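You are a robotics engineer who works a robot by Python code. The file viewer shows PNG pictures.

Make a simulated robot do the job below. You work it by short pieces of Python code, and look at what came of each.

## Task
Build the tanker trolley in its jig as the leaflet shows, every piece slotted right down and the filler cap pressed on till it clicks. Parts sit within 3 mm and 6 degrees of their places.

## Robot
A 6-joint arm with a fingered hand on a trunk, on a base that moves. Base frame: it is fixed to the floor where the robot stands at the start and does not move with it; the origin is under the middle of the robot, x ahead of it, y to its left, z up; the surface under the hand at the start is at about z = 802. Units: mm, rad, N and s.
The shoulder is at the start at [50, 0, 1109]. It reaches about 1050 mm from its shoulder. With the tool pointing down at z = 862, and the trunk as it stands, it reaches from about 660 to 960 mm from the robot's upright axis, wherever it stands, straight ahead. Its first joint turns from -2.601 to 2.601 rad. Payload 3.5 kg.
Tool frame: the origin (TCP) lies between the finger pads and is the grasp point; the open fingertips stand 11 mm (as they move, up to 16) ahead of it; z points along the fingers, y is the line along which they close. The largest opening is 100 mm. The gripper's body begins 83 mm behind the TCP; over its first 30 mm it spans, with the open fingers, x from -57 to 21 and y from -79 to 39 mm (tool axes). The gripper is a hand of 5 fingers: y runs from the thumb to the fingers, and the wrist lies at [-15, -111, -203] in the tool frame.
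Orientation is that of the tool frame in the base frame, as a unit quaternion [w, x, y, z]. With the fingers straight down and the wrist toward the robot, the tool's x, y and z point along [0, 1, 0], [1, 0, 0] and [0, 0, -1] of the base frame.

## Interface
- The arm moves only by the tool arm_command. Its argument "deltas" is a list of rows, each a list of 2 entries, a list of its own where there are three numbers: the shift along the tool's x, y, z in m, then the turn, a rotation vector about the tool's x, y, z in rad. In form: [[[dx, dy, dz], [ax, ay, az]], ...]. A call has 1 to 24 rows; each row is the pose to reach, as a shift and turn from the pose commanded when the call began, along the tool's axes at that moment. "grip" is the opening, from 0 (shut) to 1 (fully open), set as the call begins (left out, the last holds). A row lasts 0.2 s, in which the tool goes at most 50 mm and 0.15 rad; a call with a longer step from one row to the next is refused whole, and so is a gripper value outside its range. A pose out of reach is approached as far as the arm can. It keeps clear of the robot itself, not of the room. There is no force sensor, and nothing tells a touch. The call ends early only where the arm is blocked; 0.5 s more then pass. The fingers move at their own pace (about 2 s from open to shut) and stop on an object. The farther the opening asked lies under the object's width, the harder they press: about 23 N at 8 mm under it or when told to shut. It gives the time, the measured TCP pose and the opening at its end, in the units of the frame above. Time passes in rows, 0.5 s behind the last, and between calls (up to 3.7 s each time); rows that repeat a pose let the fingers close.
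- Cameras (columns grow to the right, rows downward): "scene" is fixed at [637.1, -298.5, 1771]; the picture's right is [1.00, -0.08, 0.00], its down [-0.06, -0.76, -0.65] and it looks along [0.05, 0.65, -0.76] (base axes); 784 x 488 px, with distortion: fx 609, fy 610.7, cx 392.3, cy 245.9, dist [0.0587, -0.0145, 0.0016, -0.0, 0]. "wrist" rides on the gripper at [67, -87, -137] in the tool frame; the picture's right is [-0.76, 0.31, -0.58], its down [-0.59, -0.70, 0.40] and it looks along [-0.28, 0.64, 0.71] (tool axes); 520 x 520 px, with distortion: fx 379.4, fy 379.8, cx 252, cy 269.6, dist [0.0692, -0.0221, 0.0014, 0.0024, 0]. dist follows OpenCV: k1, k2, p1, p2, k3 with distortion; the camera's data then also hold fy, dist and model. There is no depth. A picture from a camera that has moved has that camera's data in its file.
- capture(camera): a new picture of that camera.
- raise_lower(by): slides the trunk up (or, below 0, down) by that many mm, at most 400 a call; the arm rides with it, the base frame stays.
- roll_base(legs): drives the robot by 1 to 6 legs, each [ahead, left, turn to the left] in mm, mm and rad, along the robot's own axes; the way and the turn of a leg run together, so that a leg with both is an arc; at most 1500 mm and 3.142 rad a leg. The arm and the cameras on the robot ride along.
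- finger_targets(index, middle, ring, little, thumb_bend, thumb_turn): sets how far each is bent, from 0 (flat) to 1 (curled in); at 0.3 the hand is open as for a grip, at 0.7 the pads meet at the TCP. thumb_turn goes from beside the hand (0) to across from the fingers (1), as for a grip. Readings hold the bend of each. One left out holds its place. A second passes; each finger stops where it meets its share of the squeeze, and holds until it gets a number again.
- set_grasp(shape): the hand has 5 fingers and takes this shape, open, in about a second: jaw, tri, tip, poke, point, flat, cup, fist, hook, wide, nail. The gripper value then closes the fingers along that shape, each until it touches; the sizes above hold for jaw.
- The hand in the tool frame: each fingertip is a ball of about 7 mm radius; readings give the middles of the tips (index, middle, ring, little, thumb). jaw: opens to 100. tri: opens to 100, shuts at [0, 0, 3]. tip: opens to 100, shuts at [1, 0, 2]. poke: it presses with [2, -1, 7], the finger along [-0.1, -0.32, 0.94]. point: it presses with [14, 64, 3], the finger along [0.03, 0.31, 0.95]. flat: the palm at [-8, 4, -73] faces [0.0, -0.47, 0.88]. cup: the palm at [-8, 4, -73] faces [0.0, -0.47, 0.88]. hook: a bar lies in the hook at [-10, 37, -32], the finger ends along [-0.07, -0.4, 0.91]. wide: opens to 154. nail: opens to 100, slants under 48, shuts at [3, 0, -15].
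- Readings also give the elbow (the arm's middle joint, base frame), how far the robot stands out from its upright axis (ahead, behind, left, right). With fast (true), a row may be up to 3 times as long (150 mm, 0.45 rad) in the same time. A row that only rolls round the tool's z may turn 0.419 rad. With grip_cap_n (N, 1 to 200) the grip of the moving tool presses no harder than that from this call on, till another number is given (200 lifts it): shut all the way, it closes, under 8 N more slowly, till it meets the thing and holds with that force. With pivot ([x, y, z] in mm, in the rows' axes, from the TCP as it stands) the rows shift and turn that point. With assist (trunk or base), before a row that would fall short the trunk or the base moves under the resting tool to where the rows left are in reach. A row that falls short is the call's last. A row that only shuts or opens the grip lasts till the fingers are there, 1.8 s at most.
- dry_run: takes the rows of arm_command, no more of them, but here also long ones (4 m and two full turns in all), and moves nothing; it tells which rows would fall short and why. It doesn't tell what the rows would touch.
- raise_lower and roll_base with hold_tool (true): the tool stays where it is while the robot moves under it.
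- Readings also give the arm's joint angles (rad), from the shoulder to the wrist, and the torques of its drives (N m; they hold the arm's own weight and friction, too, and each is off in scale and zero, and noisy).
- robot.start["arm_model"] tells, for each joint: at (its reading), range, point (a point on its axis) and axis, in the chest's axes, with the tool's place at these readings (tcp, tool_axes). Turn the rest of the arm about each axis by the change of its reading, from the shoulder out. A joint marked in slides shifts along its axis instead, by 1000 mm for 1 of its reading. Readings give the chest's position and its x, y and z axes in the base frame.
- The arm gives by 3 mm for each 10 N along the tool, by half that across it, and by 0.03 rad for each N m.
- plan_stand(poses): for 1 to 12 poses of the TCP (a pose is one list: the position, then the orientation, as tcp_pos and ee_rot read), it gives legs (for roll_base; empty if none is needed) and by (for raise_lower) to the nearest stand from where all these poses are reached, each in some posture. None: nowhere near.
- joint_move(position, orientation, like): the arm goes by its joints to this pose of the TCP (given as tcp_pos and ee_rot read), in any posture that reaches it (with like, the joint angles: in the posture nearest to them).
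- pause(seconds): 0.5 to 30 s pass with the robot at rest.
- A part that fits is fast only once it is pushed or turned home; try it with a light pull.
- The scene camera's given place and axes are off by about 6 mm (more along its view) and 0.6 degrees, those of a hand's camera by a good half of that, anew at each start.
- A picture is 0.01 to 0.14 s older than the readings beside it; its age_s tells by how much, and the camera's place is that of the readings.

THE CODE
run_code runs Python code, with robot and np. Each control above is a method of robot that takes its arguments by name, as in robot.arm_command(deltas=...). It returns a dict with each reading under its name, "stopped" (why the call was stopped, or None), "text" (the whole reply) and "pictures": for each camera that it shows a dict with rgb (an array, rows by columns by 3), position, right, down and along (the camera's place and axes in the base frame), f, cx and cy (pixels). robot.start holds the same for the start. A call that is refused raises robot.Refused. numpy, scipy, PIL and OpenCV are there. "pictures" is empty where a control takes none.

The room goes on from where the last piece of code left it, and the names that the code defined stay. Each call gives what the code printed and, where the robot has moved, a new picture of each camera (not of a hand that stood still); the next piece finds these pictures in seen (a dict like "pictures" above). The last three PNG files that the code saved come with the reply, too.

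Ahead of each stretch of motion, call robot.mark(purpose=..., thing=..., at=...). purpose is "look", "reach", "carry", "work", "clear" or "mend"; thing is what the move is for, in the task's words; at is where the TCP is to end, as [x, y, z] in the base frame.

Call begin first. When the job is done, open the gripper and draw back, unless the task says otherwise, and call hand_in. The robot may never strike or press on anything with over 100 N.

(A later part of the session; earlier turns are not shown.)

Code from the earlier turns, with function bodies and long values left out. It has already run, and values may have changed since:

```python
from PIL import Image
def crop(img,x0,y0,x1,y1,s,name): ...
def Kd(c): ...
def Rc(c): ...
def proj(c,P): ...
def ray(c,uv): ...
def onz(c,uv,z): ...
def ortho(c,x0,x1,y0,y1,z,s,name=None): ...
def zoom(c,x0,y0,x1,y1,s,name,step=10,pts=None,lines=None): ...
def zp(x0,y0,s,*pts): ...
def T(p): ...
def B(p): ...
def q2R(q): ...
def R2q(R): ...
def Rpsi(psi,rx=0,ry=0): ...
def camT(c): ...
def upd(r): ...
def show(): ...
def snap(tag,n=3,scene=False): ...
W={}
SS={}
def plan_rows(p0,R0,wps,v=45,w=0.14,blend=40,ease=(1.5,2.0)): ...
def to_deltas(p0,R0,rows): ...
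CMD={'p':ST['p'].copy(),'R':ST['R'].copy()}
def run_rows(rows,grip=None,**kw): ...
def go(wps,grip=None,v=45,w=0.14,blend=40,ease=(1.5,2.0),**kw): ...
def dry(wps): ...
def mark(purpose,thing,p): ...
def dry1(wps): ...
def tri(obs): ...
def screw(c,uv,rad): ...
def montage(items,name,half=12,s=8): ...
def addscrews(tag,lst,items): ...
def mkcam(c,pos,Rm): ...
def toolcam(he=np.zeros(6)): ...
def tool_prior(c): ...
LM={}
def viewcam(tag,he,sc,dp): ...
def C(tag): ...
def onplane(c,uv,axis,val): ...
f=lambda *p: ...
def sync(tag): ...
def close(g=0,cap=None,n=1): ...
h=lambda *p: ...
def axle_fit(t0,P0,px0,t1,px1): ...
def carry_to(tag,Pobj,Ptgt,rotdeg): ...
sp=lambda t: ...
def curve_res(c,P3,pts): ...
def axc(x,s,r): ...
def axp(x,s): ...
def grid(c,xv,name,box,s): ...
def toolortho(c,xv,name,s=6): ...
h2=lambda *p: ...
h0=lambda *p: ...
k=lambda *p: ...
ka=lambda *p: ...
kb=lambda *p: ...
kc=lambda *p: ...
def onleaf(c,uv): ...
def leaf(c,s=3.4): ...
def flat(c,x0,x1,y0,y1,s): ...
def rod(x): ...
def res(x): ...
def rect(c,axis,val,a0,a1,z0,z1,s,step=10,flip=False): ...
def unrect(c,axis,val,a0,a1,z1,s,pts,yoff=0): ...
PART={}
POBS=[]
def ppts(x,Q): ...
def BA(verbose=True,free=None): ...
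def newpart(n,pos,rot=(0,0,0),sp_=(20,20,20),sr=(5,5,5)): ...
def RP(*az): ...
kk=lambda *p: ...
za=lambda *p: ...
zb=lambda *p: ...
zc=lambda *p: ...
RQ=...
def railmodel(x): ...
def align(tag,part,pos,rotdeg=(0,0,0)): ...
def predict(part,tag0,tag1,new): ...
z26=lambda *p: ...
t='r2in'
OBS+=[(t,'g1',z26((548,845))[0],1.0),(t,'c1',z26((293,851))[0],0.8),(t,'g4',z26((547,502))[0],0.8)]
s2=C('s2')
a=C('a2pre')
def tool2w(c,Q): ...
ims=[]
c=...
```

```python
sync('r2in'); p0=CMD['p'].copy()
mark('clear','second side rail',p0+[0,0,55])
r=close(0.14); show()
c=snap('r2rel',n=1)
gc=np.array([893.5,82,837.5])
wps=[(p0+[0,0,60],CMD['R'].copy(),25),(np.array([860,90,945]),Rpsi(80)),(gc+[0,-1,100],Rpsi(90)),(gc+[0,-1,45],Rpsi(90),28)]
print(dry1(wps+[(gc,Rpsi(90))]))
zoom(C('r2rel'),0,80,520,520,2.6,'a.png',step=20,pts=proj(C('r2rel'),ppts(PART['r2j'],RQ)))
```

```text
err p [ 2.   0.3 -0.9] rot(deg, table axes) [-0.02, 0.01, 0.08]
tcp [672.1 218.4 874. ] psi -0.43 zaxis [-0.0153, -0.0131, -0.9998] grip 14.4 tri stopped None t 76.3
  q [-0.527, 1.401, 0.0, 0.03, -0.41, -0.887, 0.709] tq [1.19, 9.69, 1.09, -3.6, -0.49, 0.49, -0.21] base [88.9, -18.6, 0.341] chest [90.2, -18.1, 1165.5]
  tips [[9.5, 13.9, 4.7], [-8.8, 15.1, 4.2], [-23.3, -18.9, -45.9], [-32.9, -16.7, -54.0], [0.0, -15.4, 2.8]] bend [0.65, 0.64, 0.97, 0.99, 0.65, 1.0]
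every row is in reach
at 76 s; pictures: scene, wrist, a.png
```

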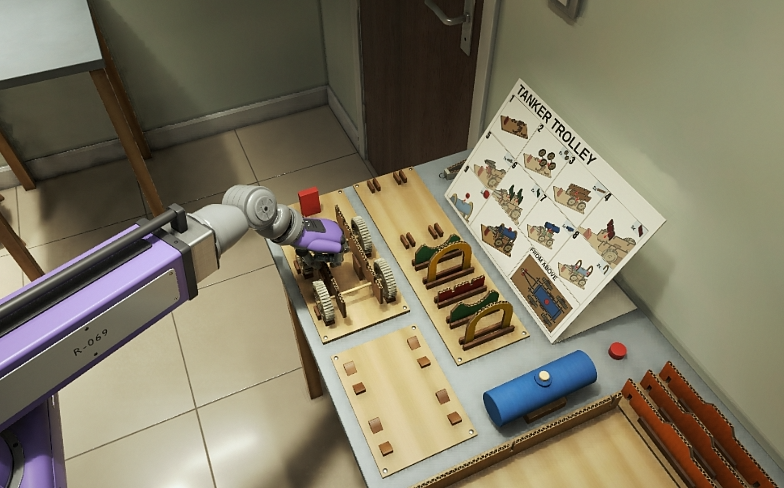

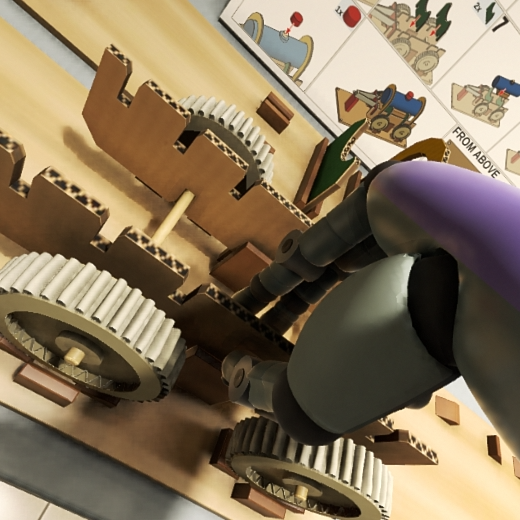

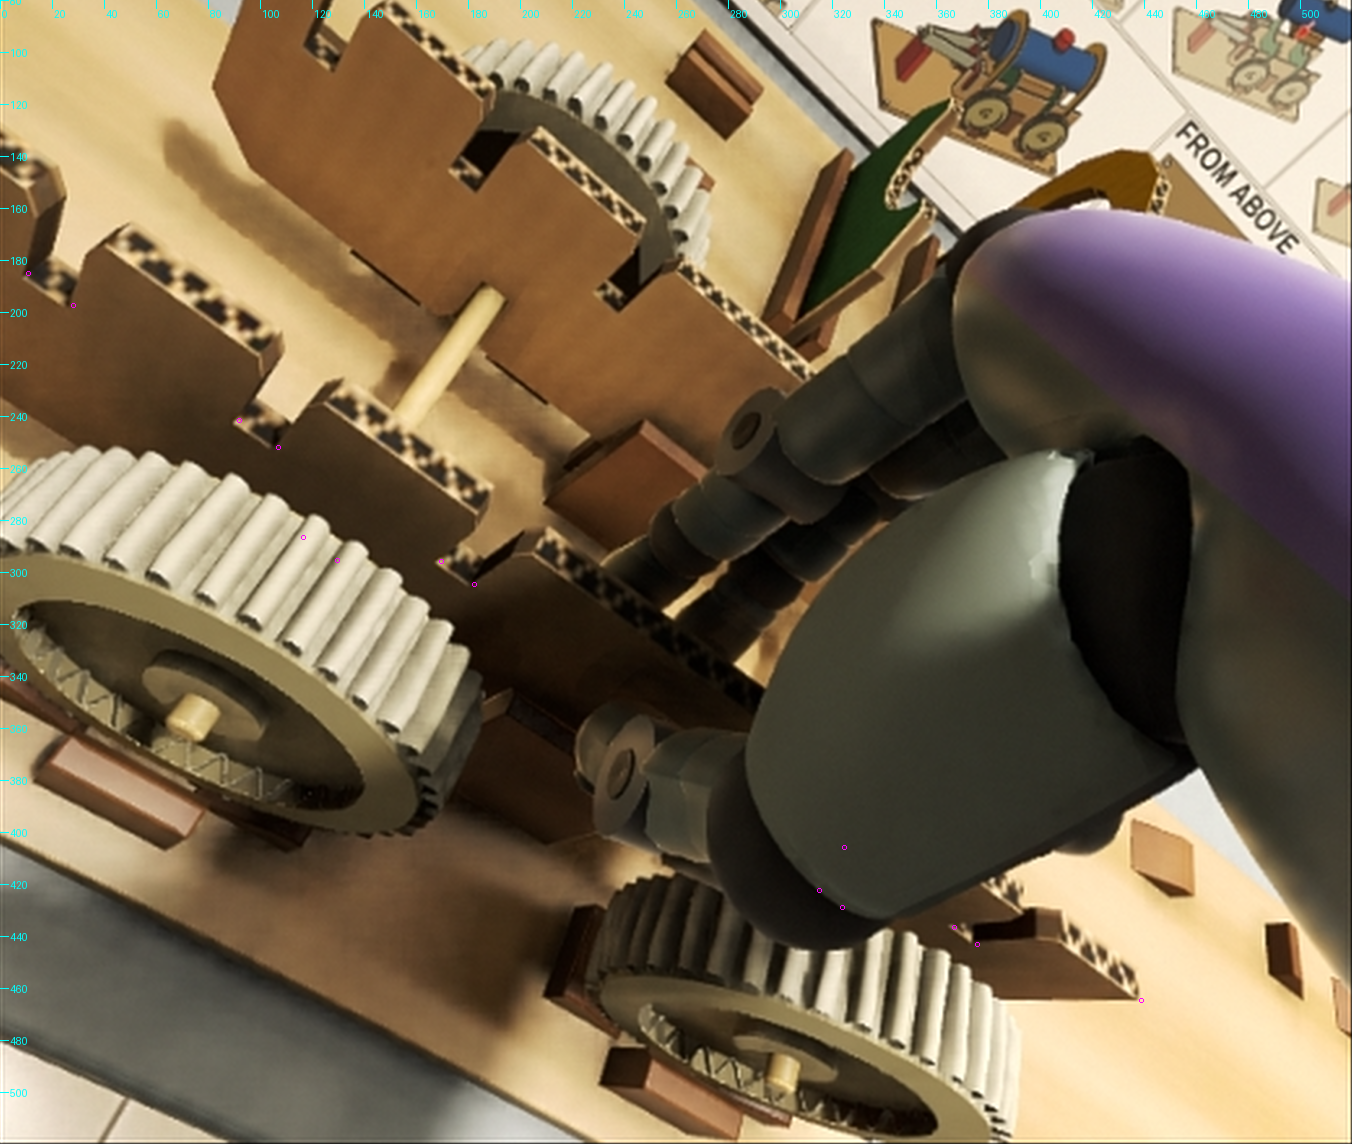

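```python
mark('reach','red cross piece',gc+[0,-1,45])
r=go(wps,blend=22); show()
t='cpre'; c=snap(t,scene=True); W[t]['sig']=(1.2,0.002); c=C(t)
zoom(c,0,0,520,520,2.2,'a.png',step=20,pts=proj(c,[LM[n] for n in ('h1','h2','h3','P0','P1','P2','P3','J2','A1','J1')]))
zoom(SS[t],275,190,410,335,7,'b.png')
```

```text
err p [ 2.2 -2.9 -1.3] rot(deg, table axes) [-0.19, 0.27, -0.1]
tcp [895.7  78.1 881.2] psi 89.90 zaxis [-0.0046, -0.0032, -1.0] grip 14.0 tri stopped None t 80.4
  q [-0.019, 1.468, 0.0, 0.305, 0.648, -1.477, -1.614] tq [1.18, 14.53, 1.0, -2.32, 0.57, -0.11, -0.21] base [88.9, -18.6, 0.341] chest [90.8, -17.5, 1166.0]
  tips [[7.4, 13.8, 3.8], [-8.8, 15.1, 4.2], [-22.5, -16.7, -40.6], [-33.3, -16.9, -49.0], [0.0, -15.4, 2.8]] bend [0.65, 0.64, 0.94, 0.96, 0.65, 1.0]
at 80 s; pictures: scene, wrist, a.png, b.png
```

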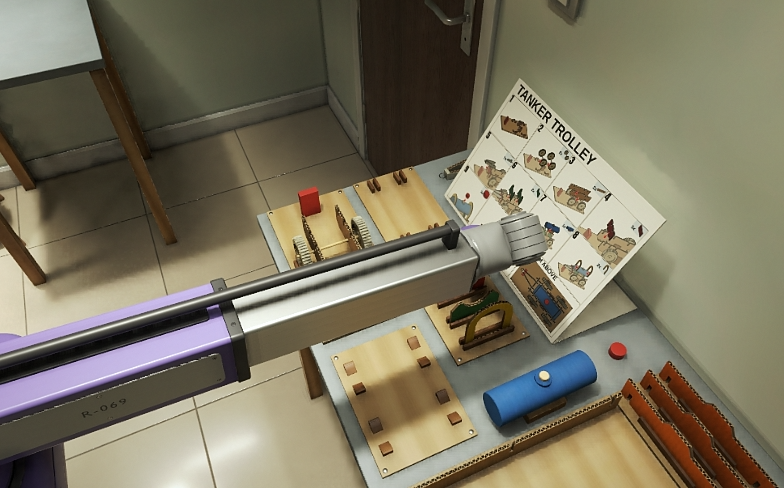

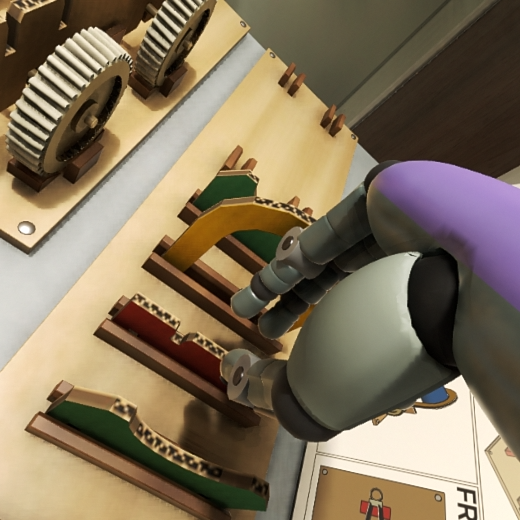

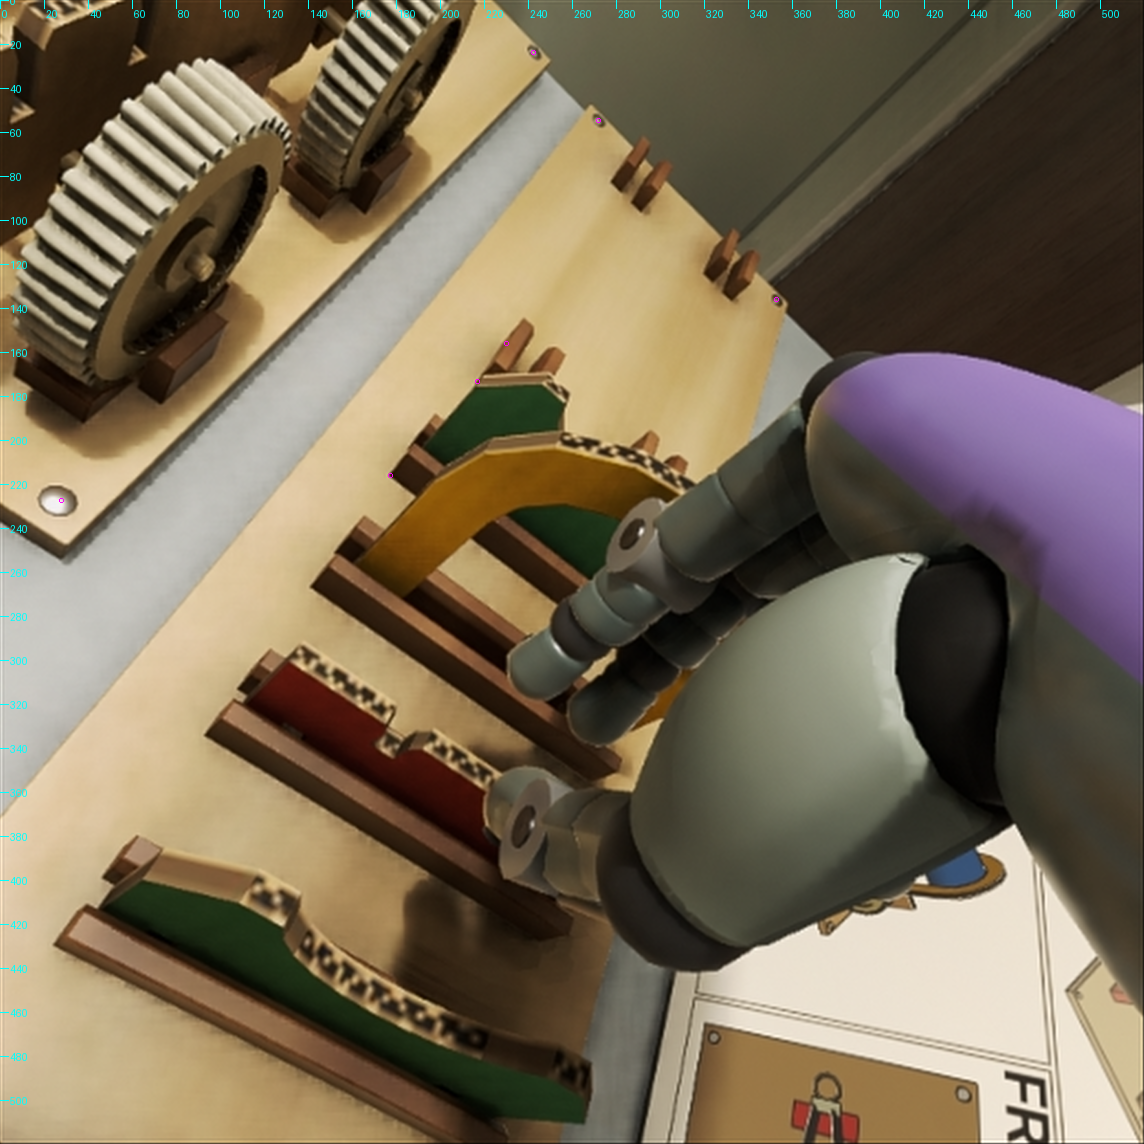

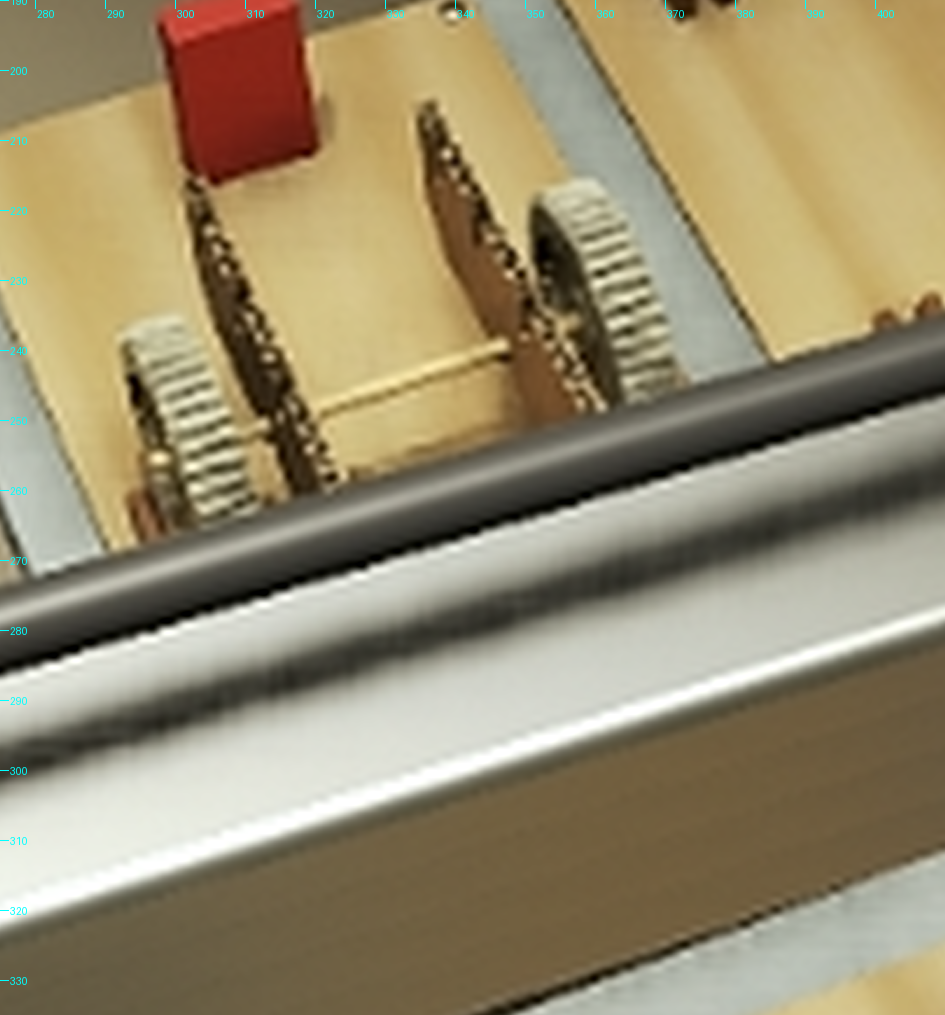

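```python
t='cpre'
OBS+=[(t,'J2',h0((57.5,501))[0],0.4),(t,'J1',h0((534,52))[0],0.5),(t,'P0',h0((598.5,120.5))[0],0.5),(t,'P1',h0((777,300))[0],0.5),(t,'h3',h0((390,476))[0],0.7),
 (t,'k1',h0((310,586))[0],0.6),(t,'k2',h0((204,735))[0],0.6),(t,'k3',h0((53,944))[0],0.6),('a2pre','k3',h0((83,418))[0],0.6)]
z55=lambda *p: zp(105,140,5.5,*p)
OBS+=[('s2','k1',z55((108,503))[0],0.6),('s2','k2',z55((168,734))[0],0.6),('s2','k3',z55((232,979))[0],0.6),('s2','h3',z55((49,287))[0],0.6)]
for n,v in (('k1',123),('k2',73),('k3',23)): LM[n]=np.array([843,v,806.8])
BA()
c=C(t)
Image.fromarray(np.vstack([rect(c,1,v,835,950,795,875,9) for v in (79.8,30)])).save('a.png')
zoom(c,85,280,245,390,8,'b.png')
```

```text
a2set {'g4': [-0.4, 2.0]}
r1al {'h2': [-1.1, 0.4]}
r1al r1h2 [-0.3, 0.2, 0.4, 0.1, -0.1, 0.3, 0.2, -0.1, -0.2, -0.0, -0.5, -0.0, -0.1, 0.0, 0.5, -0.4, -0.3, -1.0, 0.9, 0.5, 0.6, 0.5, -0.5, -0.5, 0.3, 0.4, 0.1, -0.1, -1.0, -0.1]
r1back {'g4': [0.1, -0.9]}
r1back r2rack [-0.3, 0.1, -0.6, -0.1, 0.7, 1.0]
r1in r1h3 [-0.1, 0.1, 0.3, 0.3, -0.3, -0.0, 0.2, 0.1, 0.1, 0.1, -0.9, 0.0, 0.4, -0.4, -0.2, -0.8, 0.7, 0.7, -0.3, -0.1, 0.1, 0.1, 0.0, -0.6, -0.3, 0.3]
r1over2 r1hand [-0.2, 0.1, -0.2, -0.1, 0.1, 0.5, 0.3, 0.1, 0.0, -0.1, -0.1, 0.3, -0.3, -0.3, 0.6, -0.5, -0.1, 0.0, 0.6, -0.1, -0.8, -0.2, -0.2, 0.2, 0.1, 0.1, 0.4, -0.2, -0.2, 0.3]
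r1pre r2rack [-0.8, -0.6, 0.2, 0.2, 0.6, 0.4, 0.1, 0.0, -0.5, 0.6, -1.5, -0.0]
r1rel r2rack [-0.4, 0.1, -0.7, 0.2, 1.0, 0.6]
r1rel r1x [-0.3, -0.1, 0.8, 0.4, -0.1, -0.1, 0.2, -0.2, -0.2, -0.1, -0.9, -0.1, 0.2, 0.4, 0.7, -0.6, -0.5, 0.4, 0.6, -0.1, 0.2, -0.3, -0.6, 0.3]
r2in r1j [0.1, -0.9, 0.4, 0.2, -0.1, 0.1, -0.4, 0.0, -0.0, 0.4, -0.3, -0.2]
r2in r2j [-0.2, 0.8, -0.5, 0.2, 0.5, -0.4, 0.3, -0.5, 0.0, -0.1, -0.0, -0.4, 0.5, 0.5, 0.1, -0.0, -0.7, 0.0]
r2lift r2h [-0.4, 0.6, 0.1, -0.4, 0.2, -0.1, -0.0, -0.5, 0.4, 0.6, 0.1, 0.1, 0.2, 0.2, -0.6, -0.5, 0.5, 0.0, 0.5, -0.1, -1.3, 0.2]
r2over {'g4': [-0.9, 0.4]}
r2over r1j [-0.2, 0.4, -0.6, -1.1, 0.9, 0.7, -0.1, -0.3, 0.3, -0.5, 0.1, 0.6, -0.0, -0.1]
cost 105.0
he [-2.   1.3  6.1] [0.34, 0.18, 0.25] sc [-7.4 -1.7 -4.8] [-0.01, 0.29, -0.19]
{'A0': [626.7, 55.5, 806.6], 'A1': [780.7, 55.0, 806.6], 'A2': [779.5, -163.9, 806.6], 'A3': [625.7, -162.8, 806.6], 'J0': [625.5, 445.3, 809.8], 'J1': [785.1, 444.6, 809.8], 'J2': [783.9, 100.7, 809.8], 'J3': [623.9, 101.5, 809.8], 'P0': [828.5, 449.4, 806.9], 'P1': [962.6, 449.4, 806.9], 'P2': [960.2, -39.6, 806.9], 'P3': [826.3, -39.4, 806.9], 'c1': [633.9, 243.3, 809.2], 'c2': [651.9, 243.2, 809.5], 'g1': [659.2, 195.4, 809.3], 'g2': [677.9, 195.6, 809.6], 'g3': [731.0, 195.1, 809.3], 'g4': [731.7, 231.0, 809.1], 'h1': [849.2, 232.8, 807.2], 'h2': [849.7, 262.4, 807.0], 'h3': [842.8, 172.2, 806.3], 'k1': [842.1, 121.8, 807.6], 'k2': [842.0, 72.0, 806.8], 'k3': [841.7, 21.9, 808.1], 'po1': [685.5, 404.6, 809.5]}
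views {'a1grip': [-0.0, -0.1, -0.1], 'a1mend': [0.1, 0.4, 0.1], 'a1open': [-0.2, 0.2, 0.1], 'a1over': [0.2, -0.2, 0.0], 'a1pre': [-0.1, -0.0, -0.1], 'a1set': [-0.2, -0.2, 0.0], 'a2grip': [-0.5, -0.3, -0.1], 'a2over': [-0.1, 0.2, 0.3], 'a2pre': [0.1, -0.1, -0.0], 'a2set': [0.1, -0.4, 0.3], 'cpre': [0.2, 0.7, -0.3], 'r1al': [-0.2, -0.5, -0.4], 'r1back': [-0.1, 0.1, -0.5], 'r1in': [0.1, -0.6, 0.2], 'r1over': [-0.5, -0.1, -0.1], 'r1over2': [0.1, 0.2, 0.4], 'r1pre': [0.5, 0.6, -0.0], 'r1rel': [0.3, -0.4, -0.3], 'r2in': [-0.6, 0.5, 0.3], 'r2lift': [-0.6, 0.7, -0.1], 'r2over': [-0.3, -0.1, 0.0], 'r2pre': [0.5, 0.2, -0.1], 's1': [0.1, 0.0, -0.0], 's2': [0.9, -0.1, 0.3]}
r1h2 [741.8 212.4 857.9] [-0.28, -0.95, 1.28] sd [0.5 0.4 0.7] [0.18, 0.37, 0.15]
r1h3 [740.1 212.8 835.7] [-0.51, 0.22, 1.15] sd [0.5 0.4 0.6] [0.17, 0.43, 0.14]
r1hand [736.2 210.9 865.9] [-1.49, 3.93, -11.23] sd [0.5 0.4 0.6] [0.16, 0.36, 0.13]
r1j [740.1 212.7 833.5] [-0.52, 1.19, -0.56] sd [0.5 0.4 0.6] [0.15, 0.47, 0.12]
r1rack [860.6 327.7 806.6] [-0.08, -0.81, -0.17] sd [0.5 0.4 0.4] [0.14, 0.48, 0.14]
r1x [739.6 212.6 840. ] [4.86, 4.33, -0.7] sd [0.6 0.4 0.6] [0.15, 0.49, 0.14]
r2h [833.7 293.8 912.5] [0.97, -1.91, -0.36] sd [0.7 0.5 0.7] [0.21, 0.54, 0.15]
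r2h2 [667.8 212.4 860. ] [-0.26, 0.57, 0.33] sd [0.6 0.4 0.7] [0.18, 0.57, 0.14]
r2j [667.4 212.9 834.1] [0.01, 1.93, -0.83] sd [0.8 0.4 0.7] [0.21, 1.05, 0.16]
r2rack [925.3 327.4 806.5] [-0.09, -0.23, -0.38] sd [0.6 0.4 0.5] [0.14, 0.62, 0.16]
at 80 s; pictures: a.png, b.png
```

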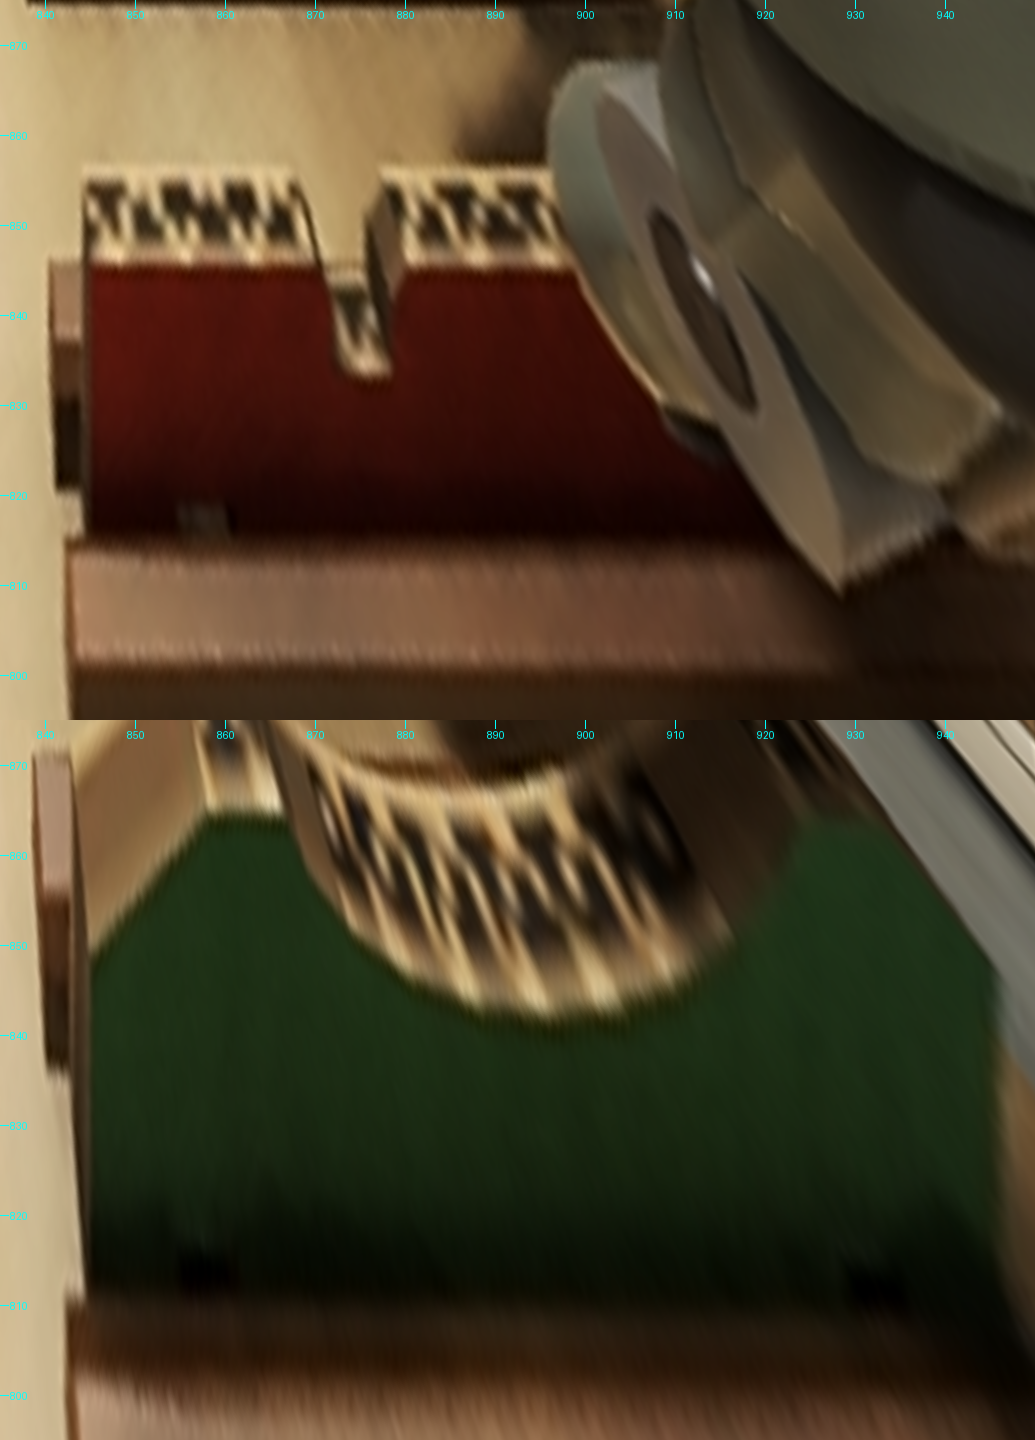

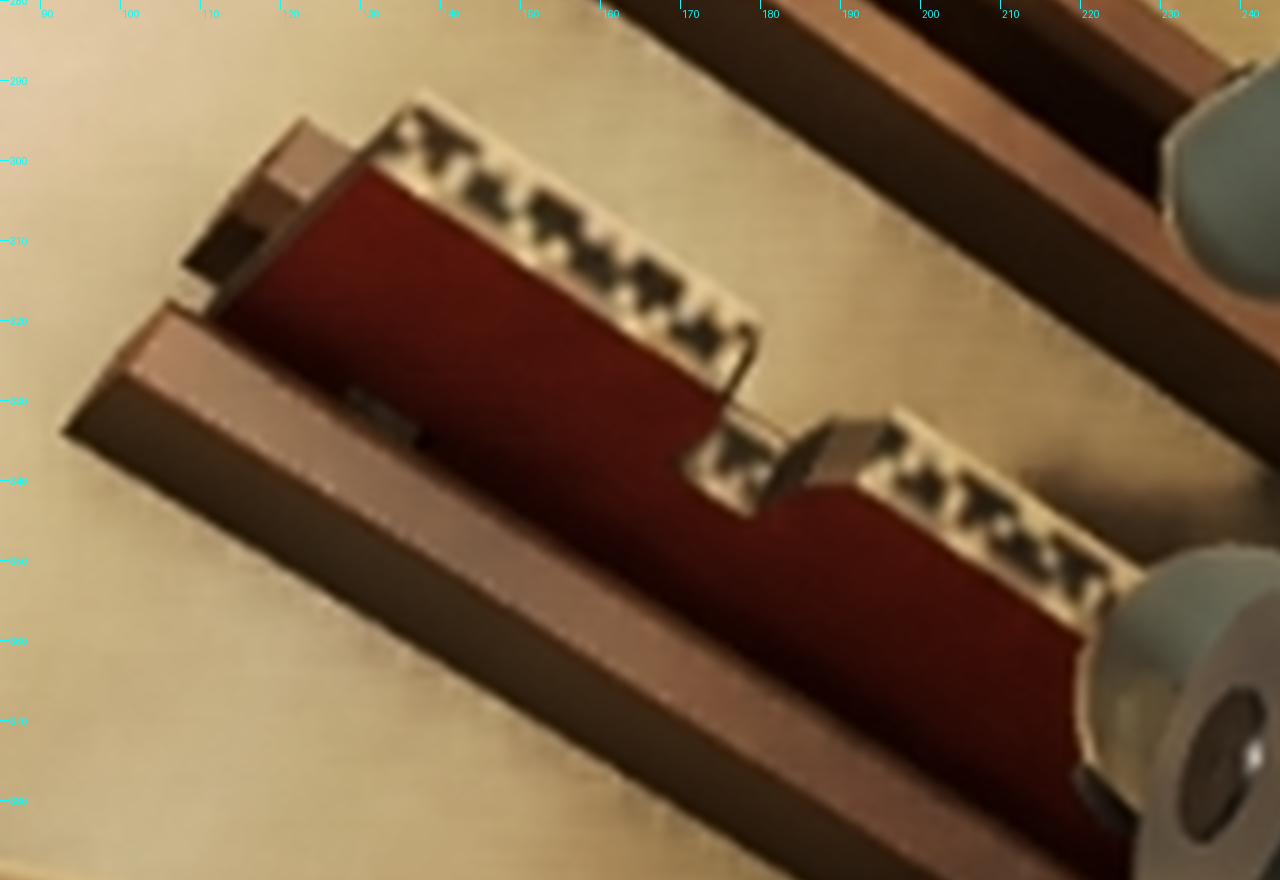

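```python
sync('cpre'); print(CMD['p'])
gc=np.array([893.6,82.3,837])
mark('reach','red cross piece',gc)
r=go([(gc+[0,0,25],Rpsi(89.8),18),(gc,Rpsi(89.8),14)],blend=12)
r=close(0,16,n=6); show()
t='cgrip'; c=snap(t)
zoom(c,60,200,420,520,3.4,'a.png',step=20)
```

```text
[894.6  79.5 880.7]
err p [-0.2 -0.8  1.2] rot(deg, table axes) [-0.21, 0.15, 0.1]
err p [-0.2 -0.6  1.2] rot(deg, table axes) [-0.21, 0.15, 0.1]
tcp [893.4  81.7 838.2] psi 89.90 zaxis [-0.0027, -0.0036, -1.0] grip 1.1 tri stopped None t 84.0
  q [-0.024, 1.414, 0.0, 0.309, 0.651, -1.429, -1.642] tq [1.49, 14.07, 1.11, -3.1, 0.48, -0.18, -0.26] base [88.9, -18.6, 0.341] chest [90.7, -17.4, 1166.0]
  tips [[7.2, 7.1, 2.0], [-8.2, 6.7, 3.6], [-22.4, -19.6, -52.5], [-31.5, -17.8, -61.5], [0.4, -9.0, 1.4]] bend [0.7, 0.7, 1.0, 1.0, 0.69, 1.0]
at 84 s; pictures: scene, wrist, a.png
```

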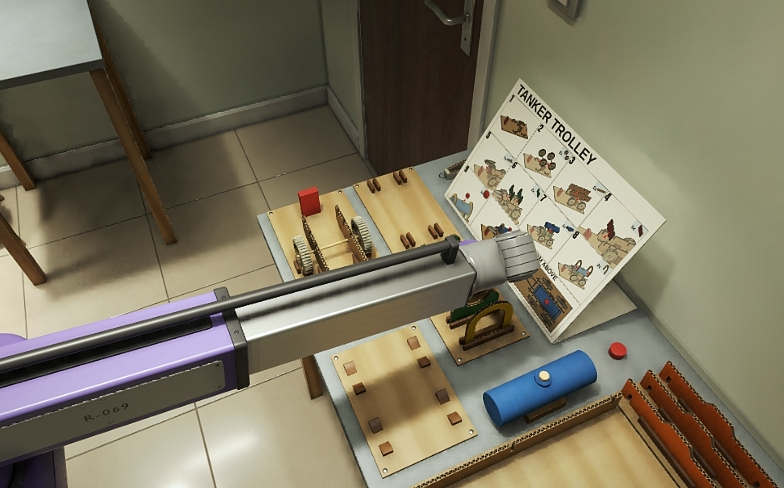

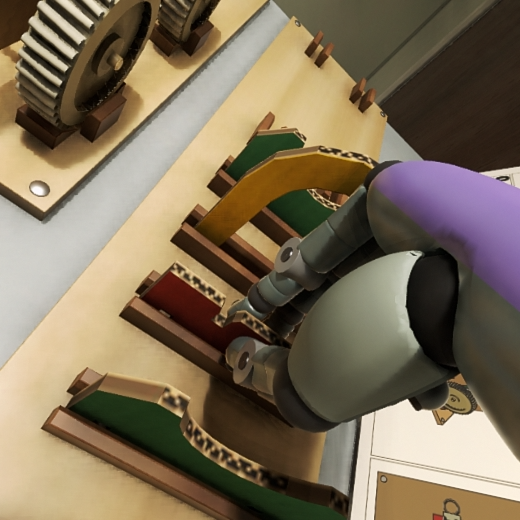

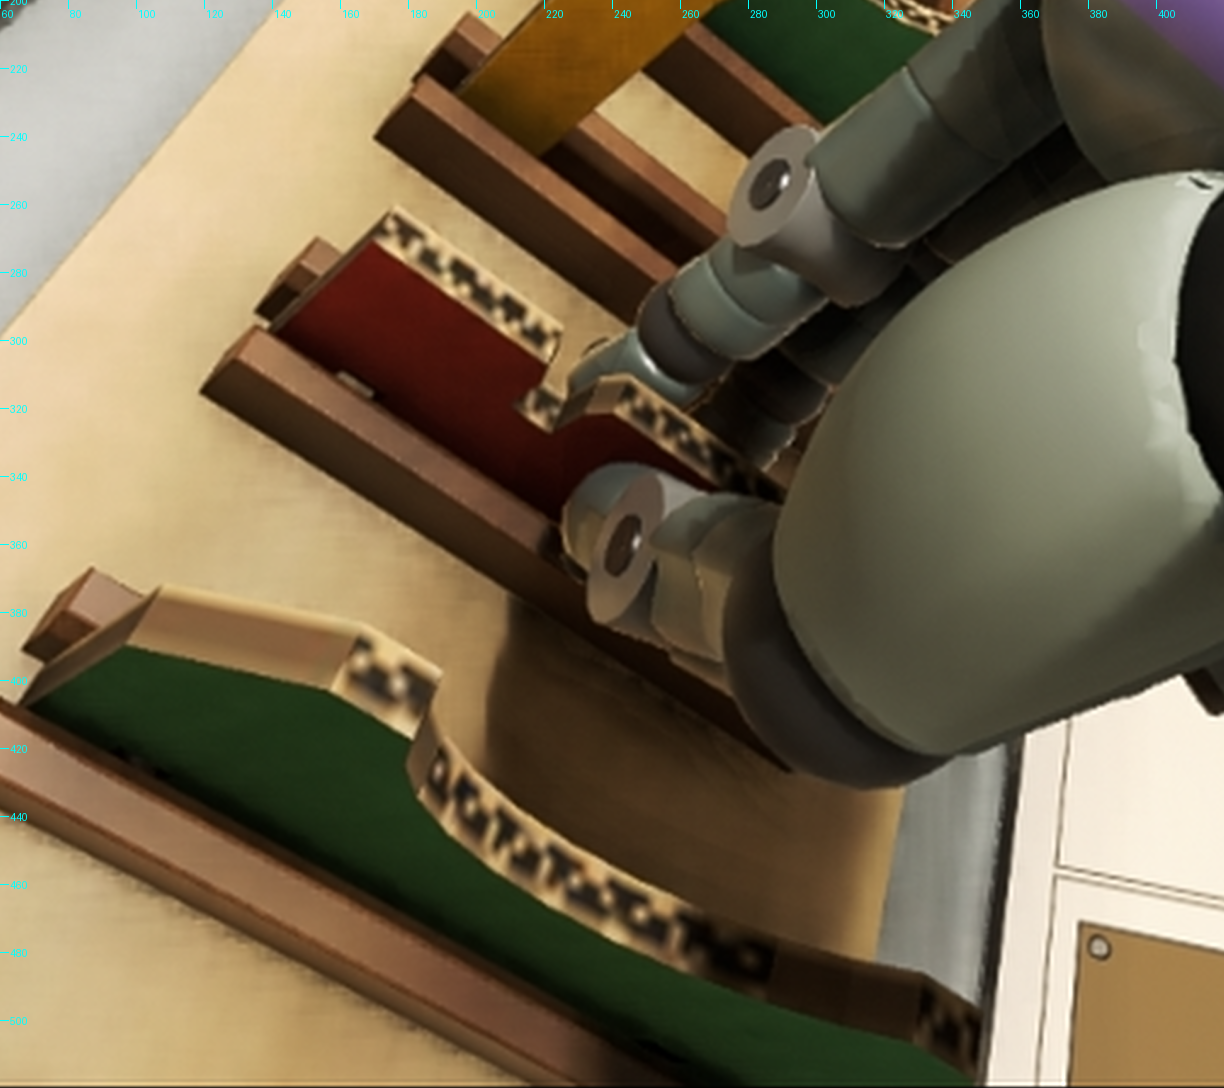

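```python
t='cgrip'; z34=lambda *p: zp(60,200,3.4,*p); z8=lambda *p: zp(85,280,8,*p)
OBS+=[(t,'k1',z34((373,137))[0],0.6),(t,'k2',z34((199,391))[0],0.6),(t,'J2',screw(W[t],[39.5,188.5],10)+[-0.2,0.3],0.6)]
BA(free=[t])
pa=z8((369,163),(420,89),(679,464),(750,519),(853,484),(357,385),(429,433)); pb=z34((371,241),(394,206),(514,405),(556,434),(612,414),(340,371),(377,393))
for a_,b_ in zip(pa,pb): print(tri([(C('cpre'),a_),(C(t),b_)])[0],onplane(C('cpre'),[a_],1,79.2)[0],onplane(C(t),[b_],1,79.2)[0])
print(C(t)['tp'])
sync(t); p0=CMD['p'].copy()
pc=np.array([705.8,324.3,927])
wps=[(p0+[0,0,14],Rpsi(89.8),9),(p0+[0,0,50],Rpsi(89.8),25),(p0+[-25,0,112],Rpsi(89.8),35),(pc+[5,-10,22],Rpsi(89.6)),(pc,Rpsi(89.6),20)]
print(dry1(wps))
mark('carry','red cross piece',pc)
r=go(wps,blend=18); show()
t='cover'; c=snap(t,scene=True); W[t]['sig']=(1.2,0.002); c=C(t)
zoom(c,0,80,520,520,2.6,'a.png',step=20,pts=np.r_[proj(c,ppts(PART['r2j'],RQ)),proj(c,[LM[n] for n in ('J0','J1','po1')]),proj(c,ppts(PART['r1j'],RQ))])
zoom(SS[t],275,170,410,335,7,'b.png')
```

```text
cost 0.3
views {'cgrip': [0.0, 0.0, 0.2]}
[844.6  78.2 848.9] [844.9  79.2 847. ] [844.8  79.2 847.5]
[844.7  84.1 848.7] [844.   79.2 857.5] [843.7  79.2 855.5]
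[872.2  79.3 835.7] [872.2  79.2 835.9] [872.1  79.2 836. ]
[876.5  75.9 841.6] [878.3  79.2 834.8] [878.8  79.2 836. ]
[879.1  77.7 849.4] [879.9  79.2 846.4] [880.1  79.2 847. ]
[856.   84.1 809.5] [854.6  79.2 820.5] [854.3  79.2 818.7]
[861.2  82.1 813.7] [860.3  79.2 820.1] [859.9  79.2 819.3]
[892.9  82.6 838.6]
every row is in reach
err p [-0.4 -0.5 -0.3] rot(deg, table axes) [0.25, 0.07, 0.3]
tcp [705.4 323.8 926.7] psi 89.90 zaxis [-0.0013, 0.0043, -1.0] grip 1.1 tri stopped None t 87.5
  q [-0.41, 1.517, 0.0, 0.166, 0.618, -1.279, -1.269] tq [1.15, 11.4, 1.19, -1.12, 0.57, 0.23, -0.29] base [88.9, -18.6, 0.341] chest [90.2, -18.5, 1165.3]
  tips [[7.2, 7.1, 2.0], [-8.2, 6.7, 3.6], [-22.9, -19.9, -54.4], [-32.0, -17.3, -62.3], [0.4, -9.0, 1.4]] bend [0.7, 0.7, 1.0, 1.0, 0.69, 1.0]
at 88 s; pictures: scene, wrist, a.png, b.png
```

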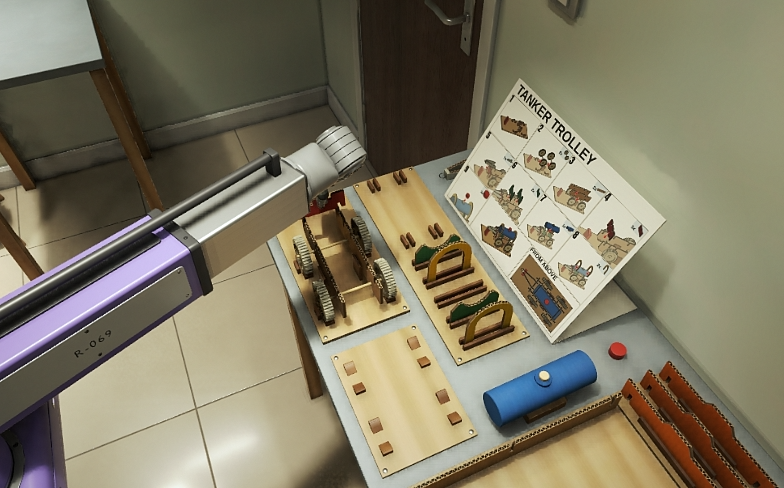

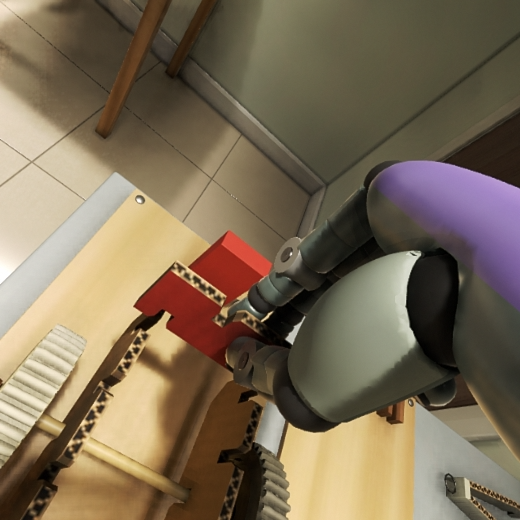

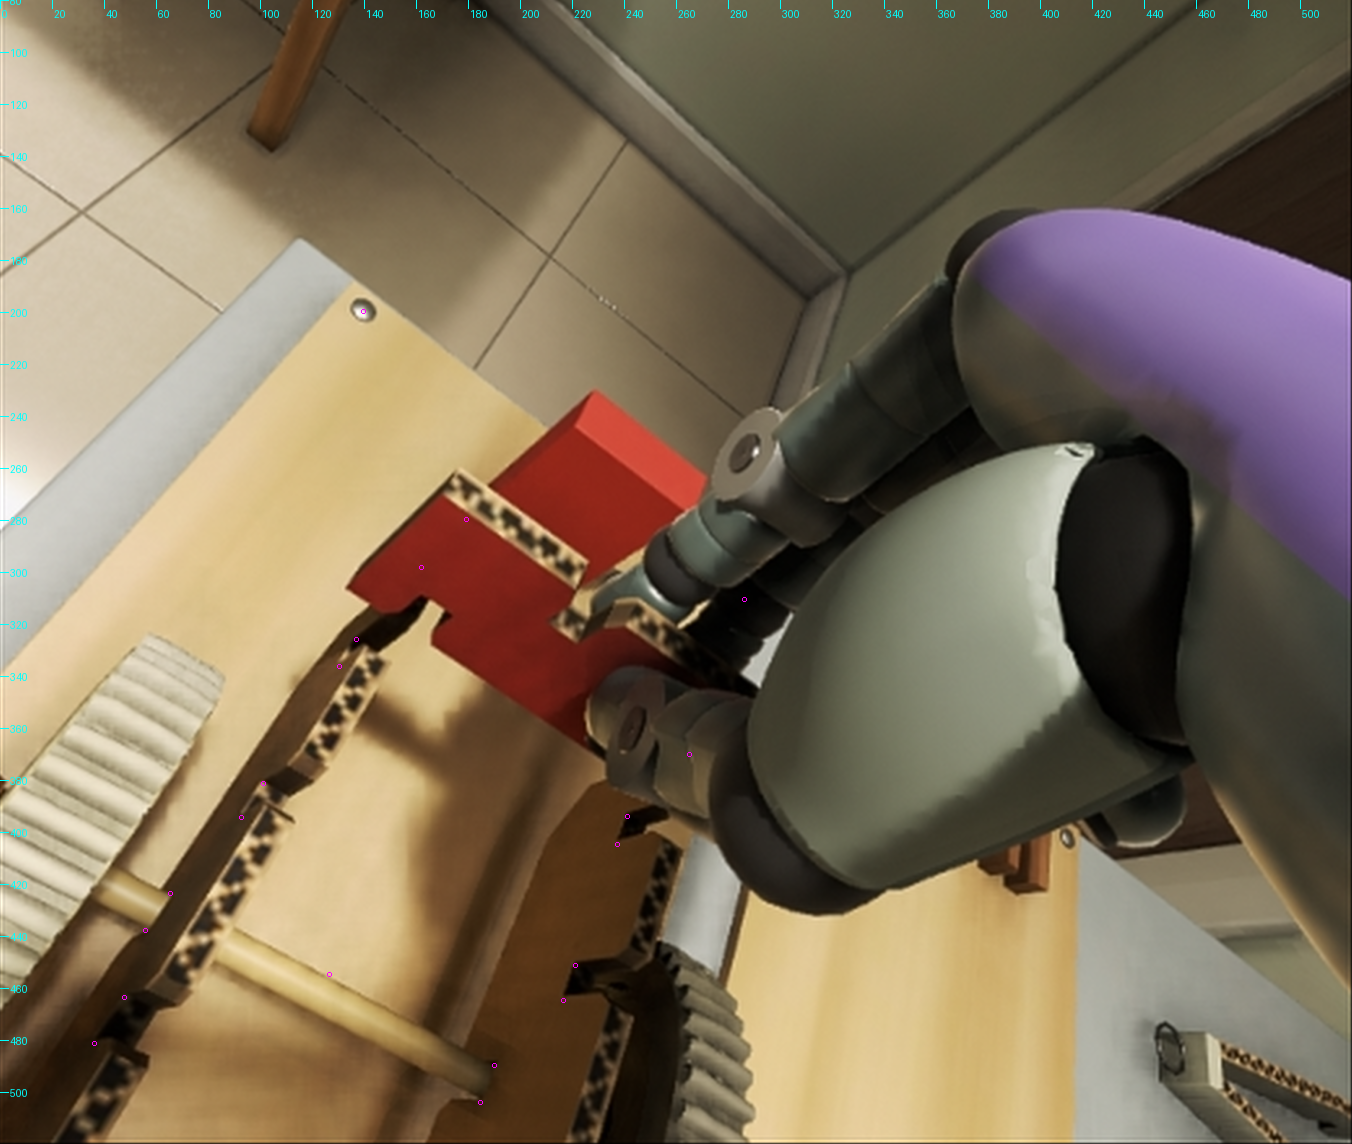

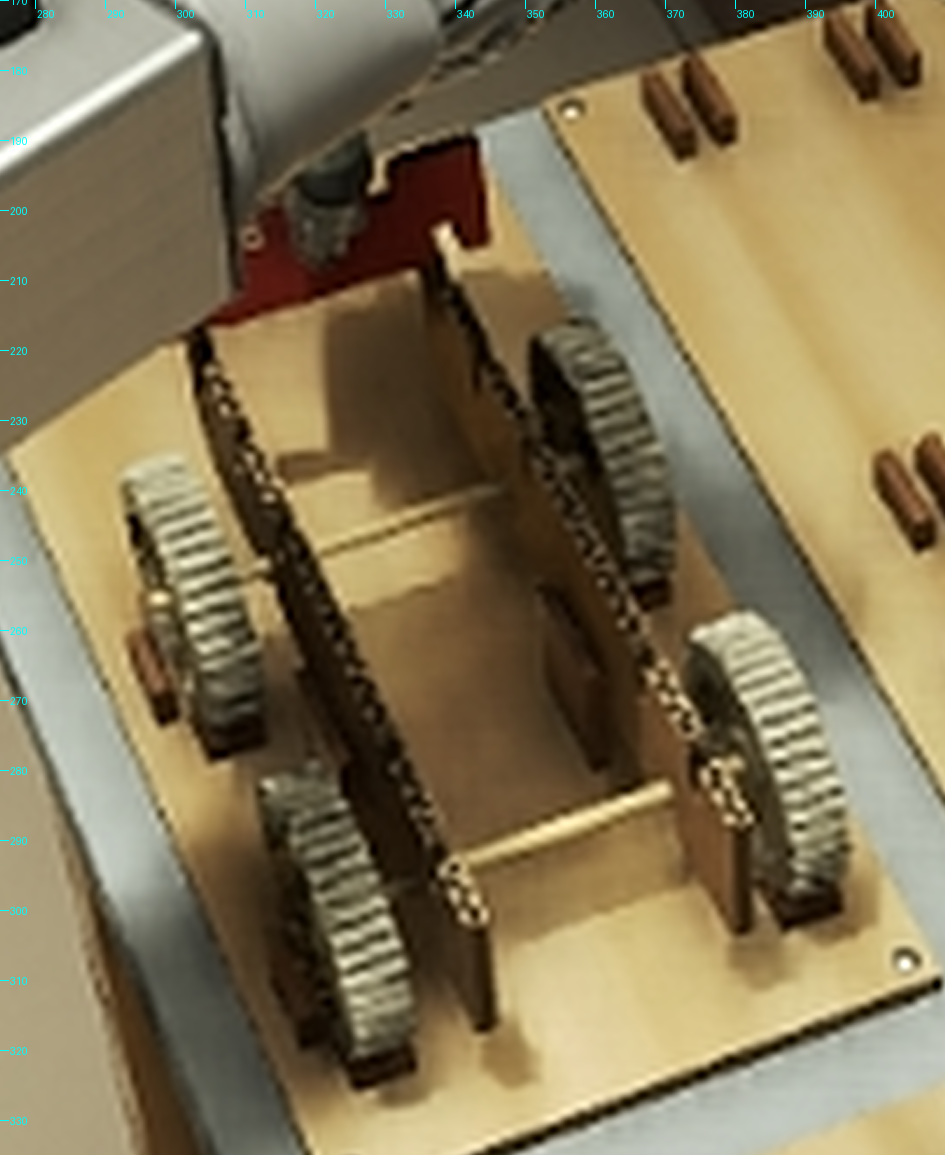

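```python
zoom(c,80,250,280,410,6.5,'a.png')
zoom(c,0,370,280,520,5,'b.png')
```

```text
at 88 s; pictures: a.png, b.png
```

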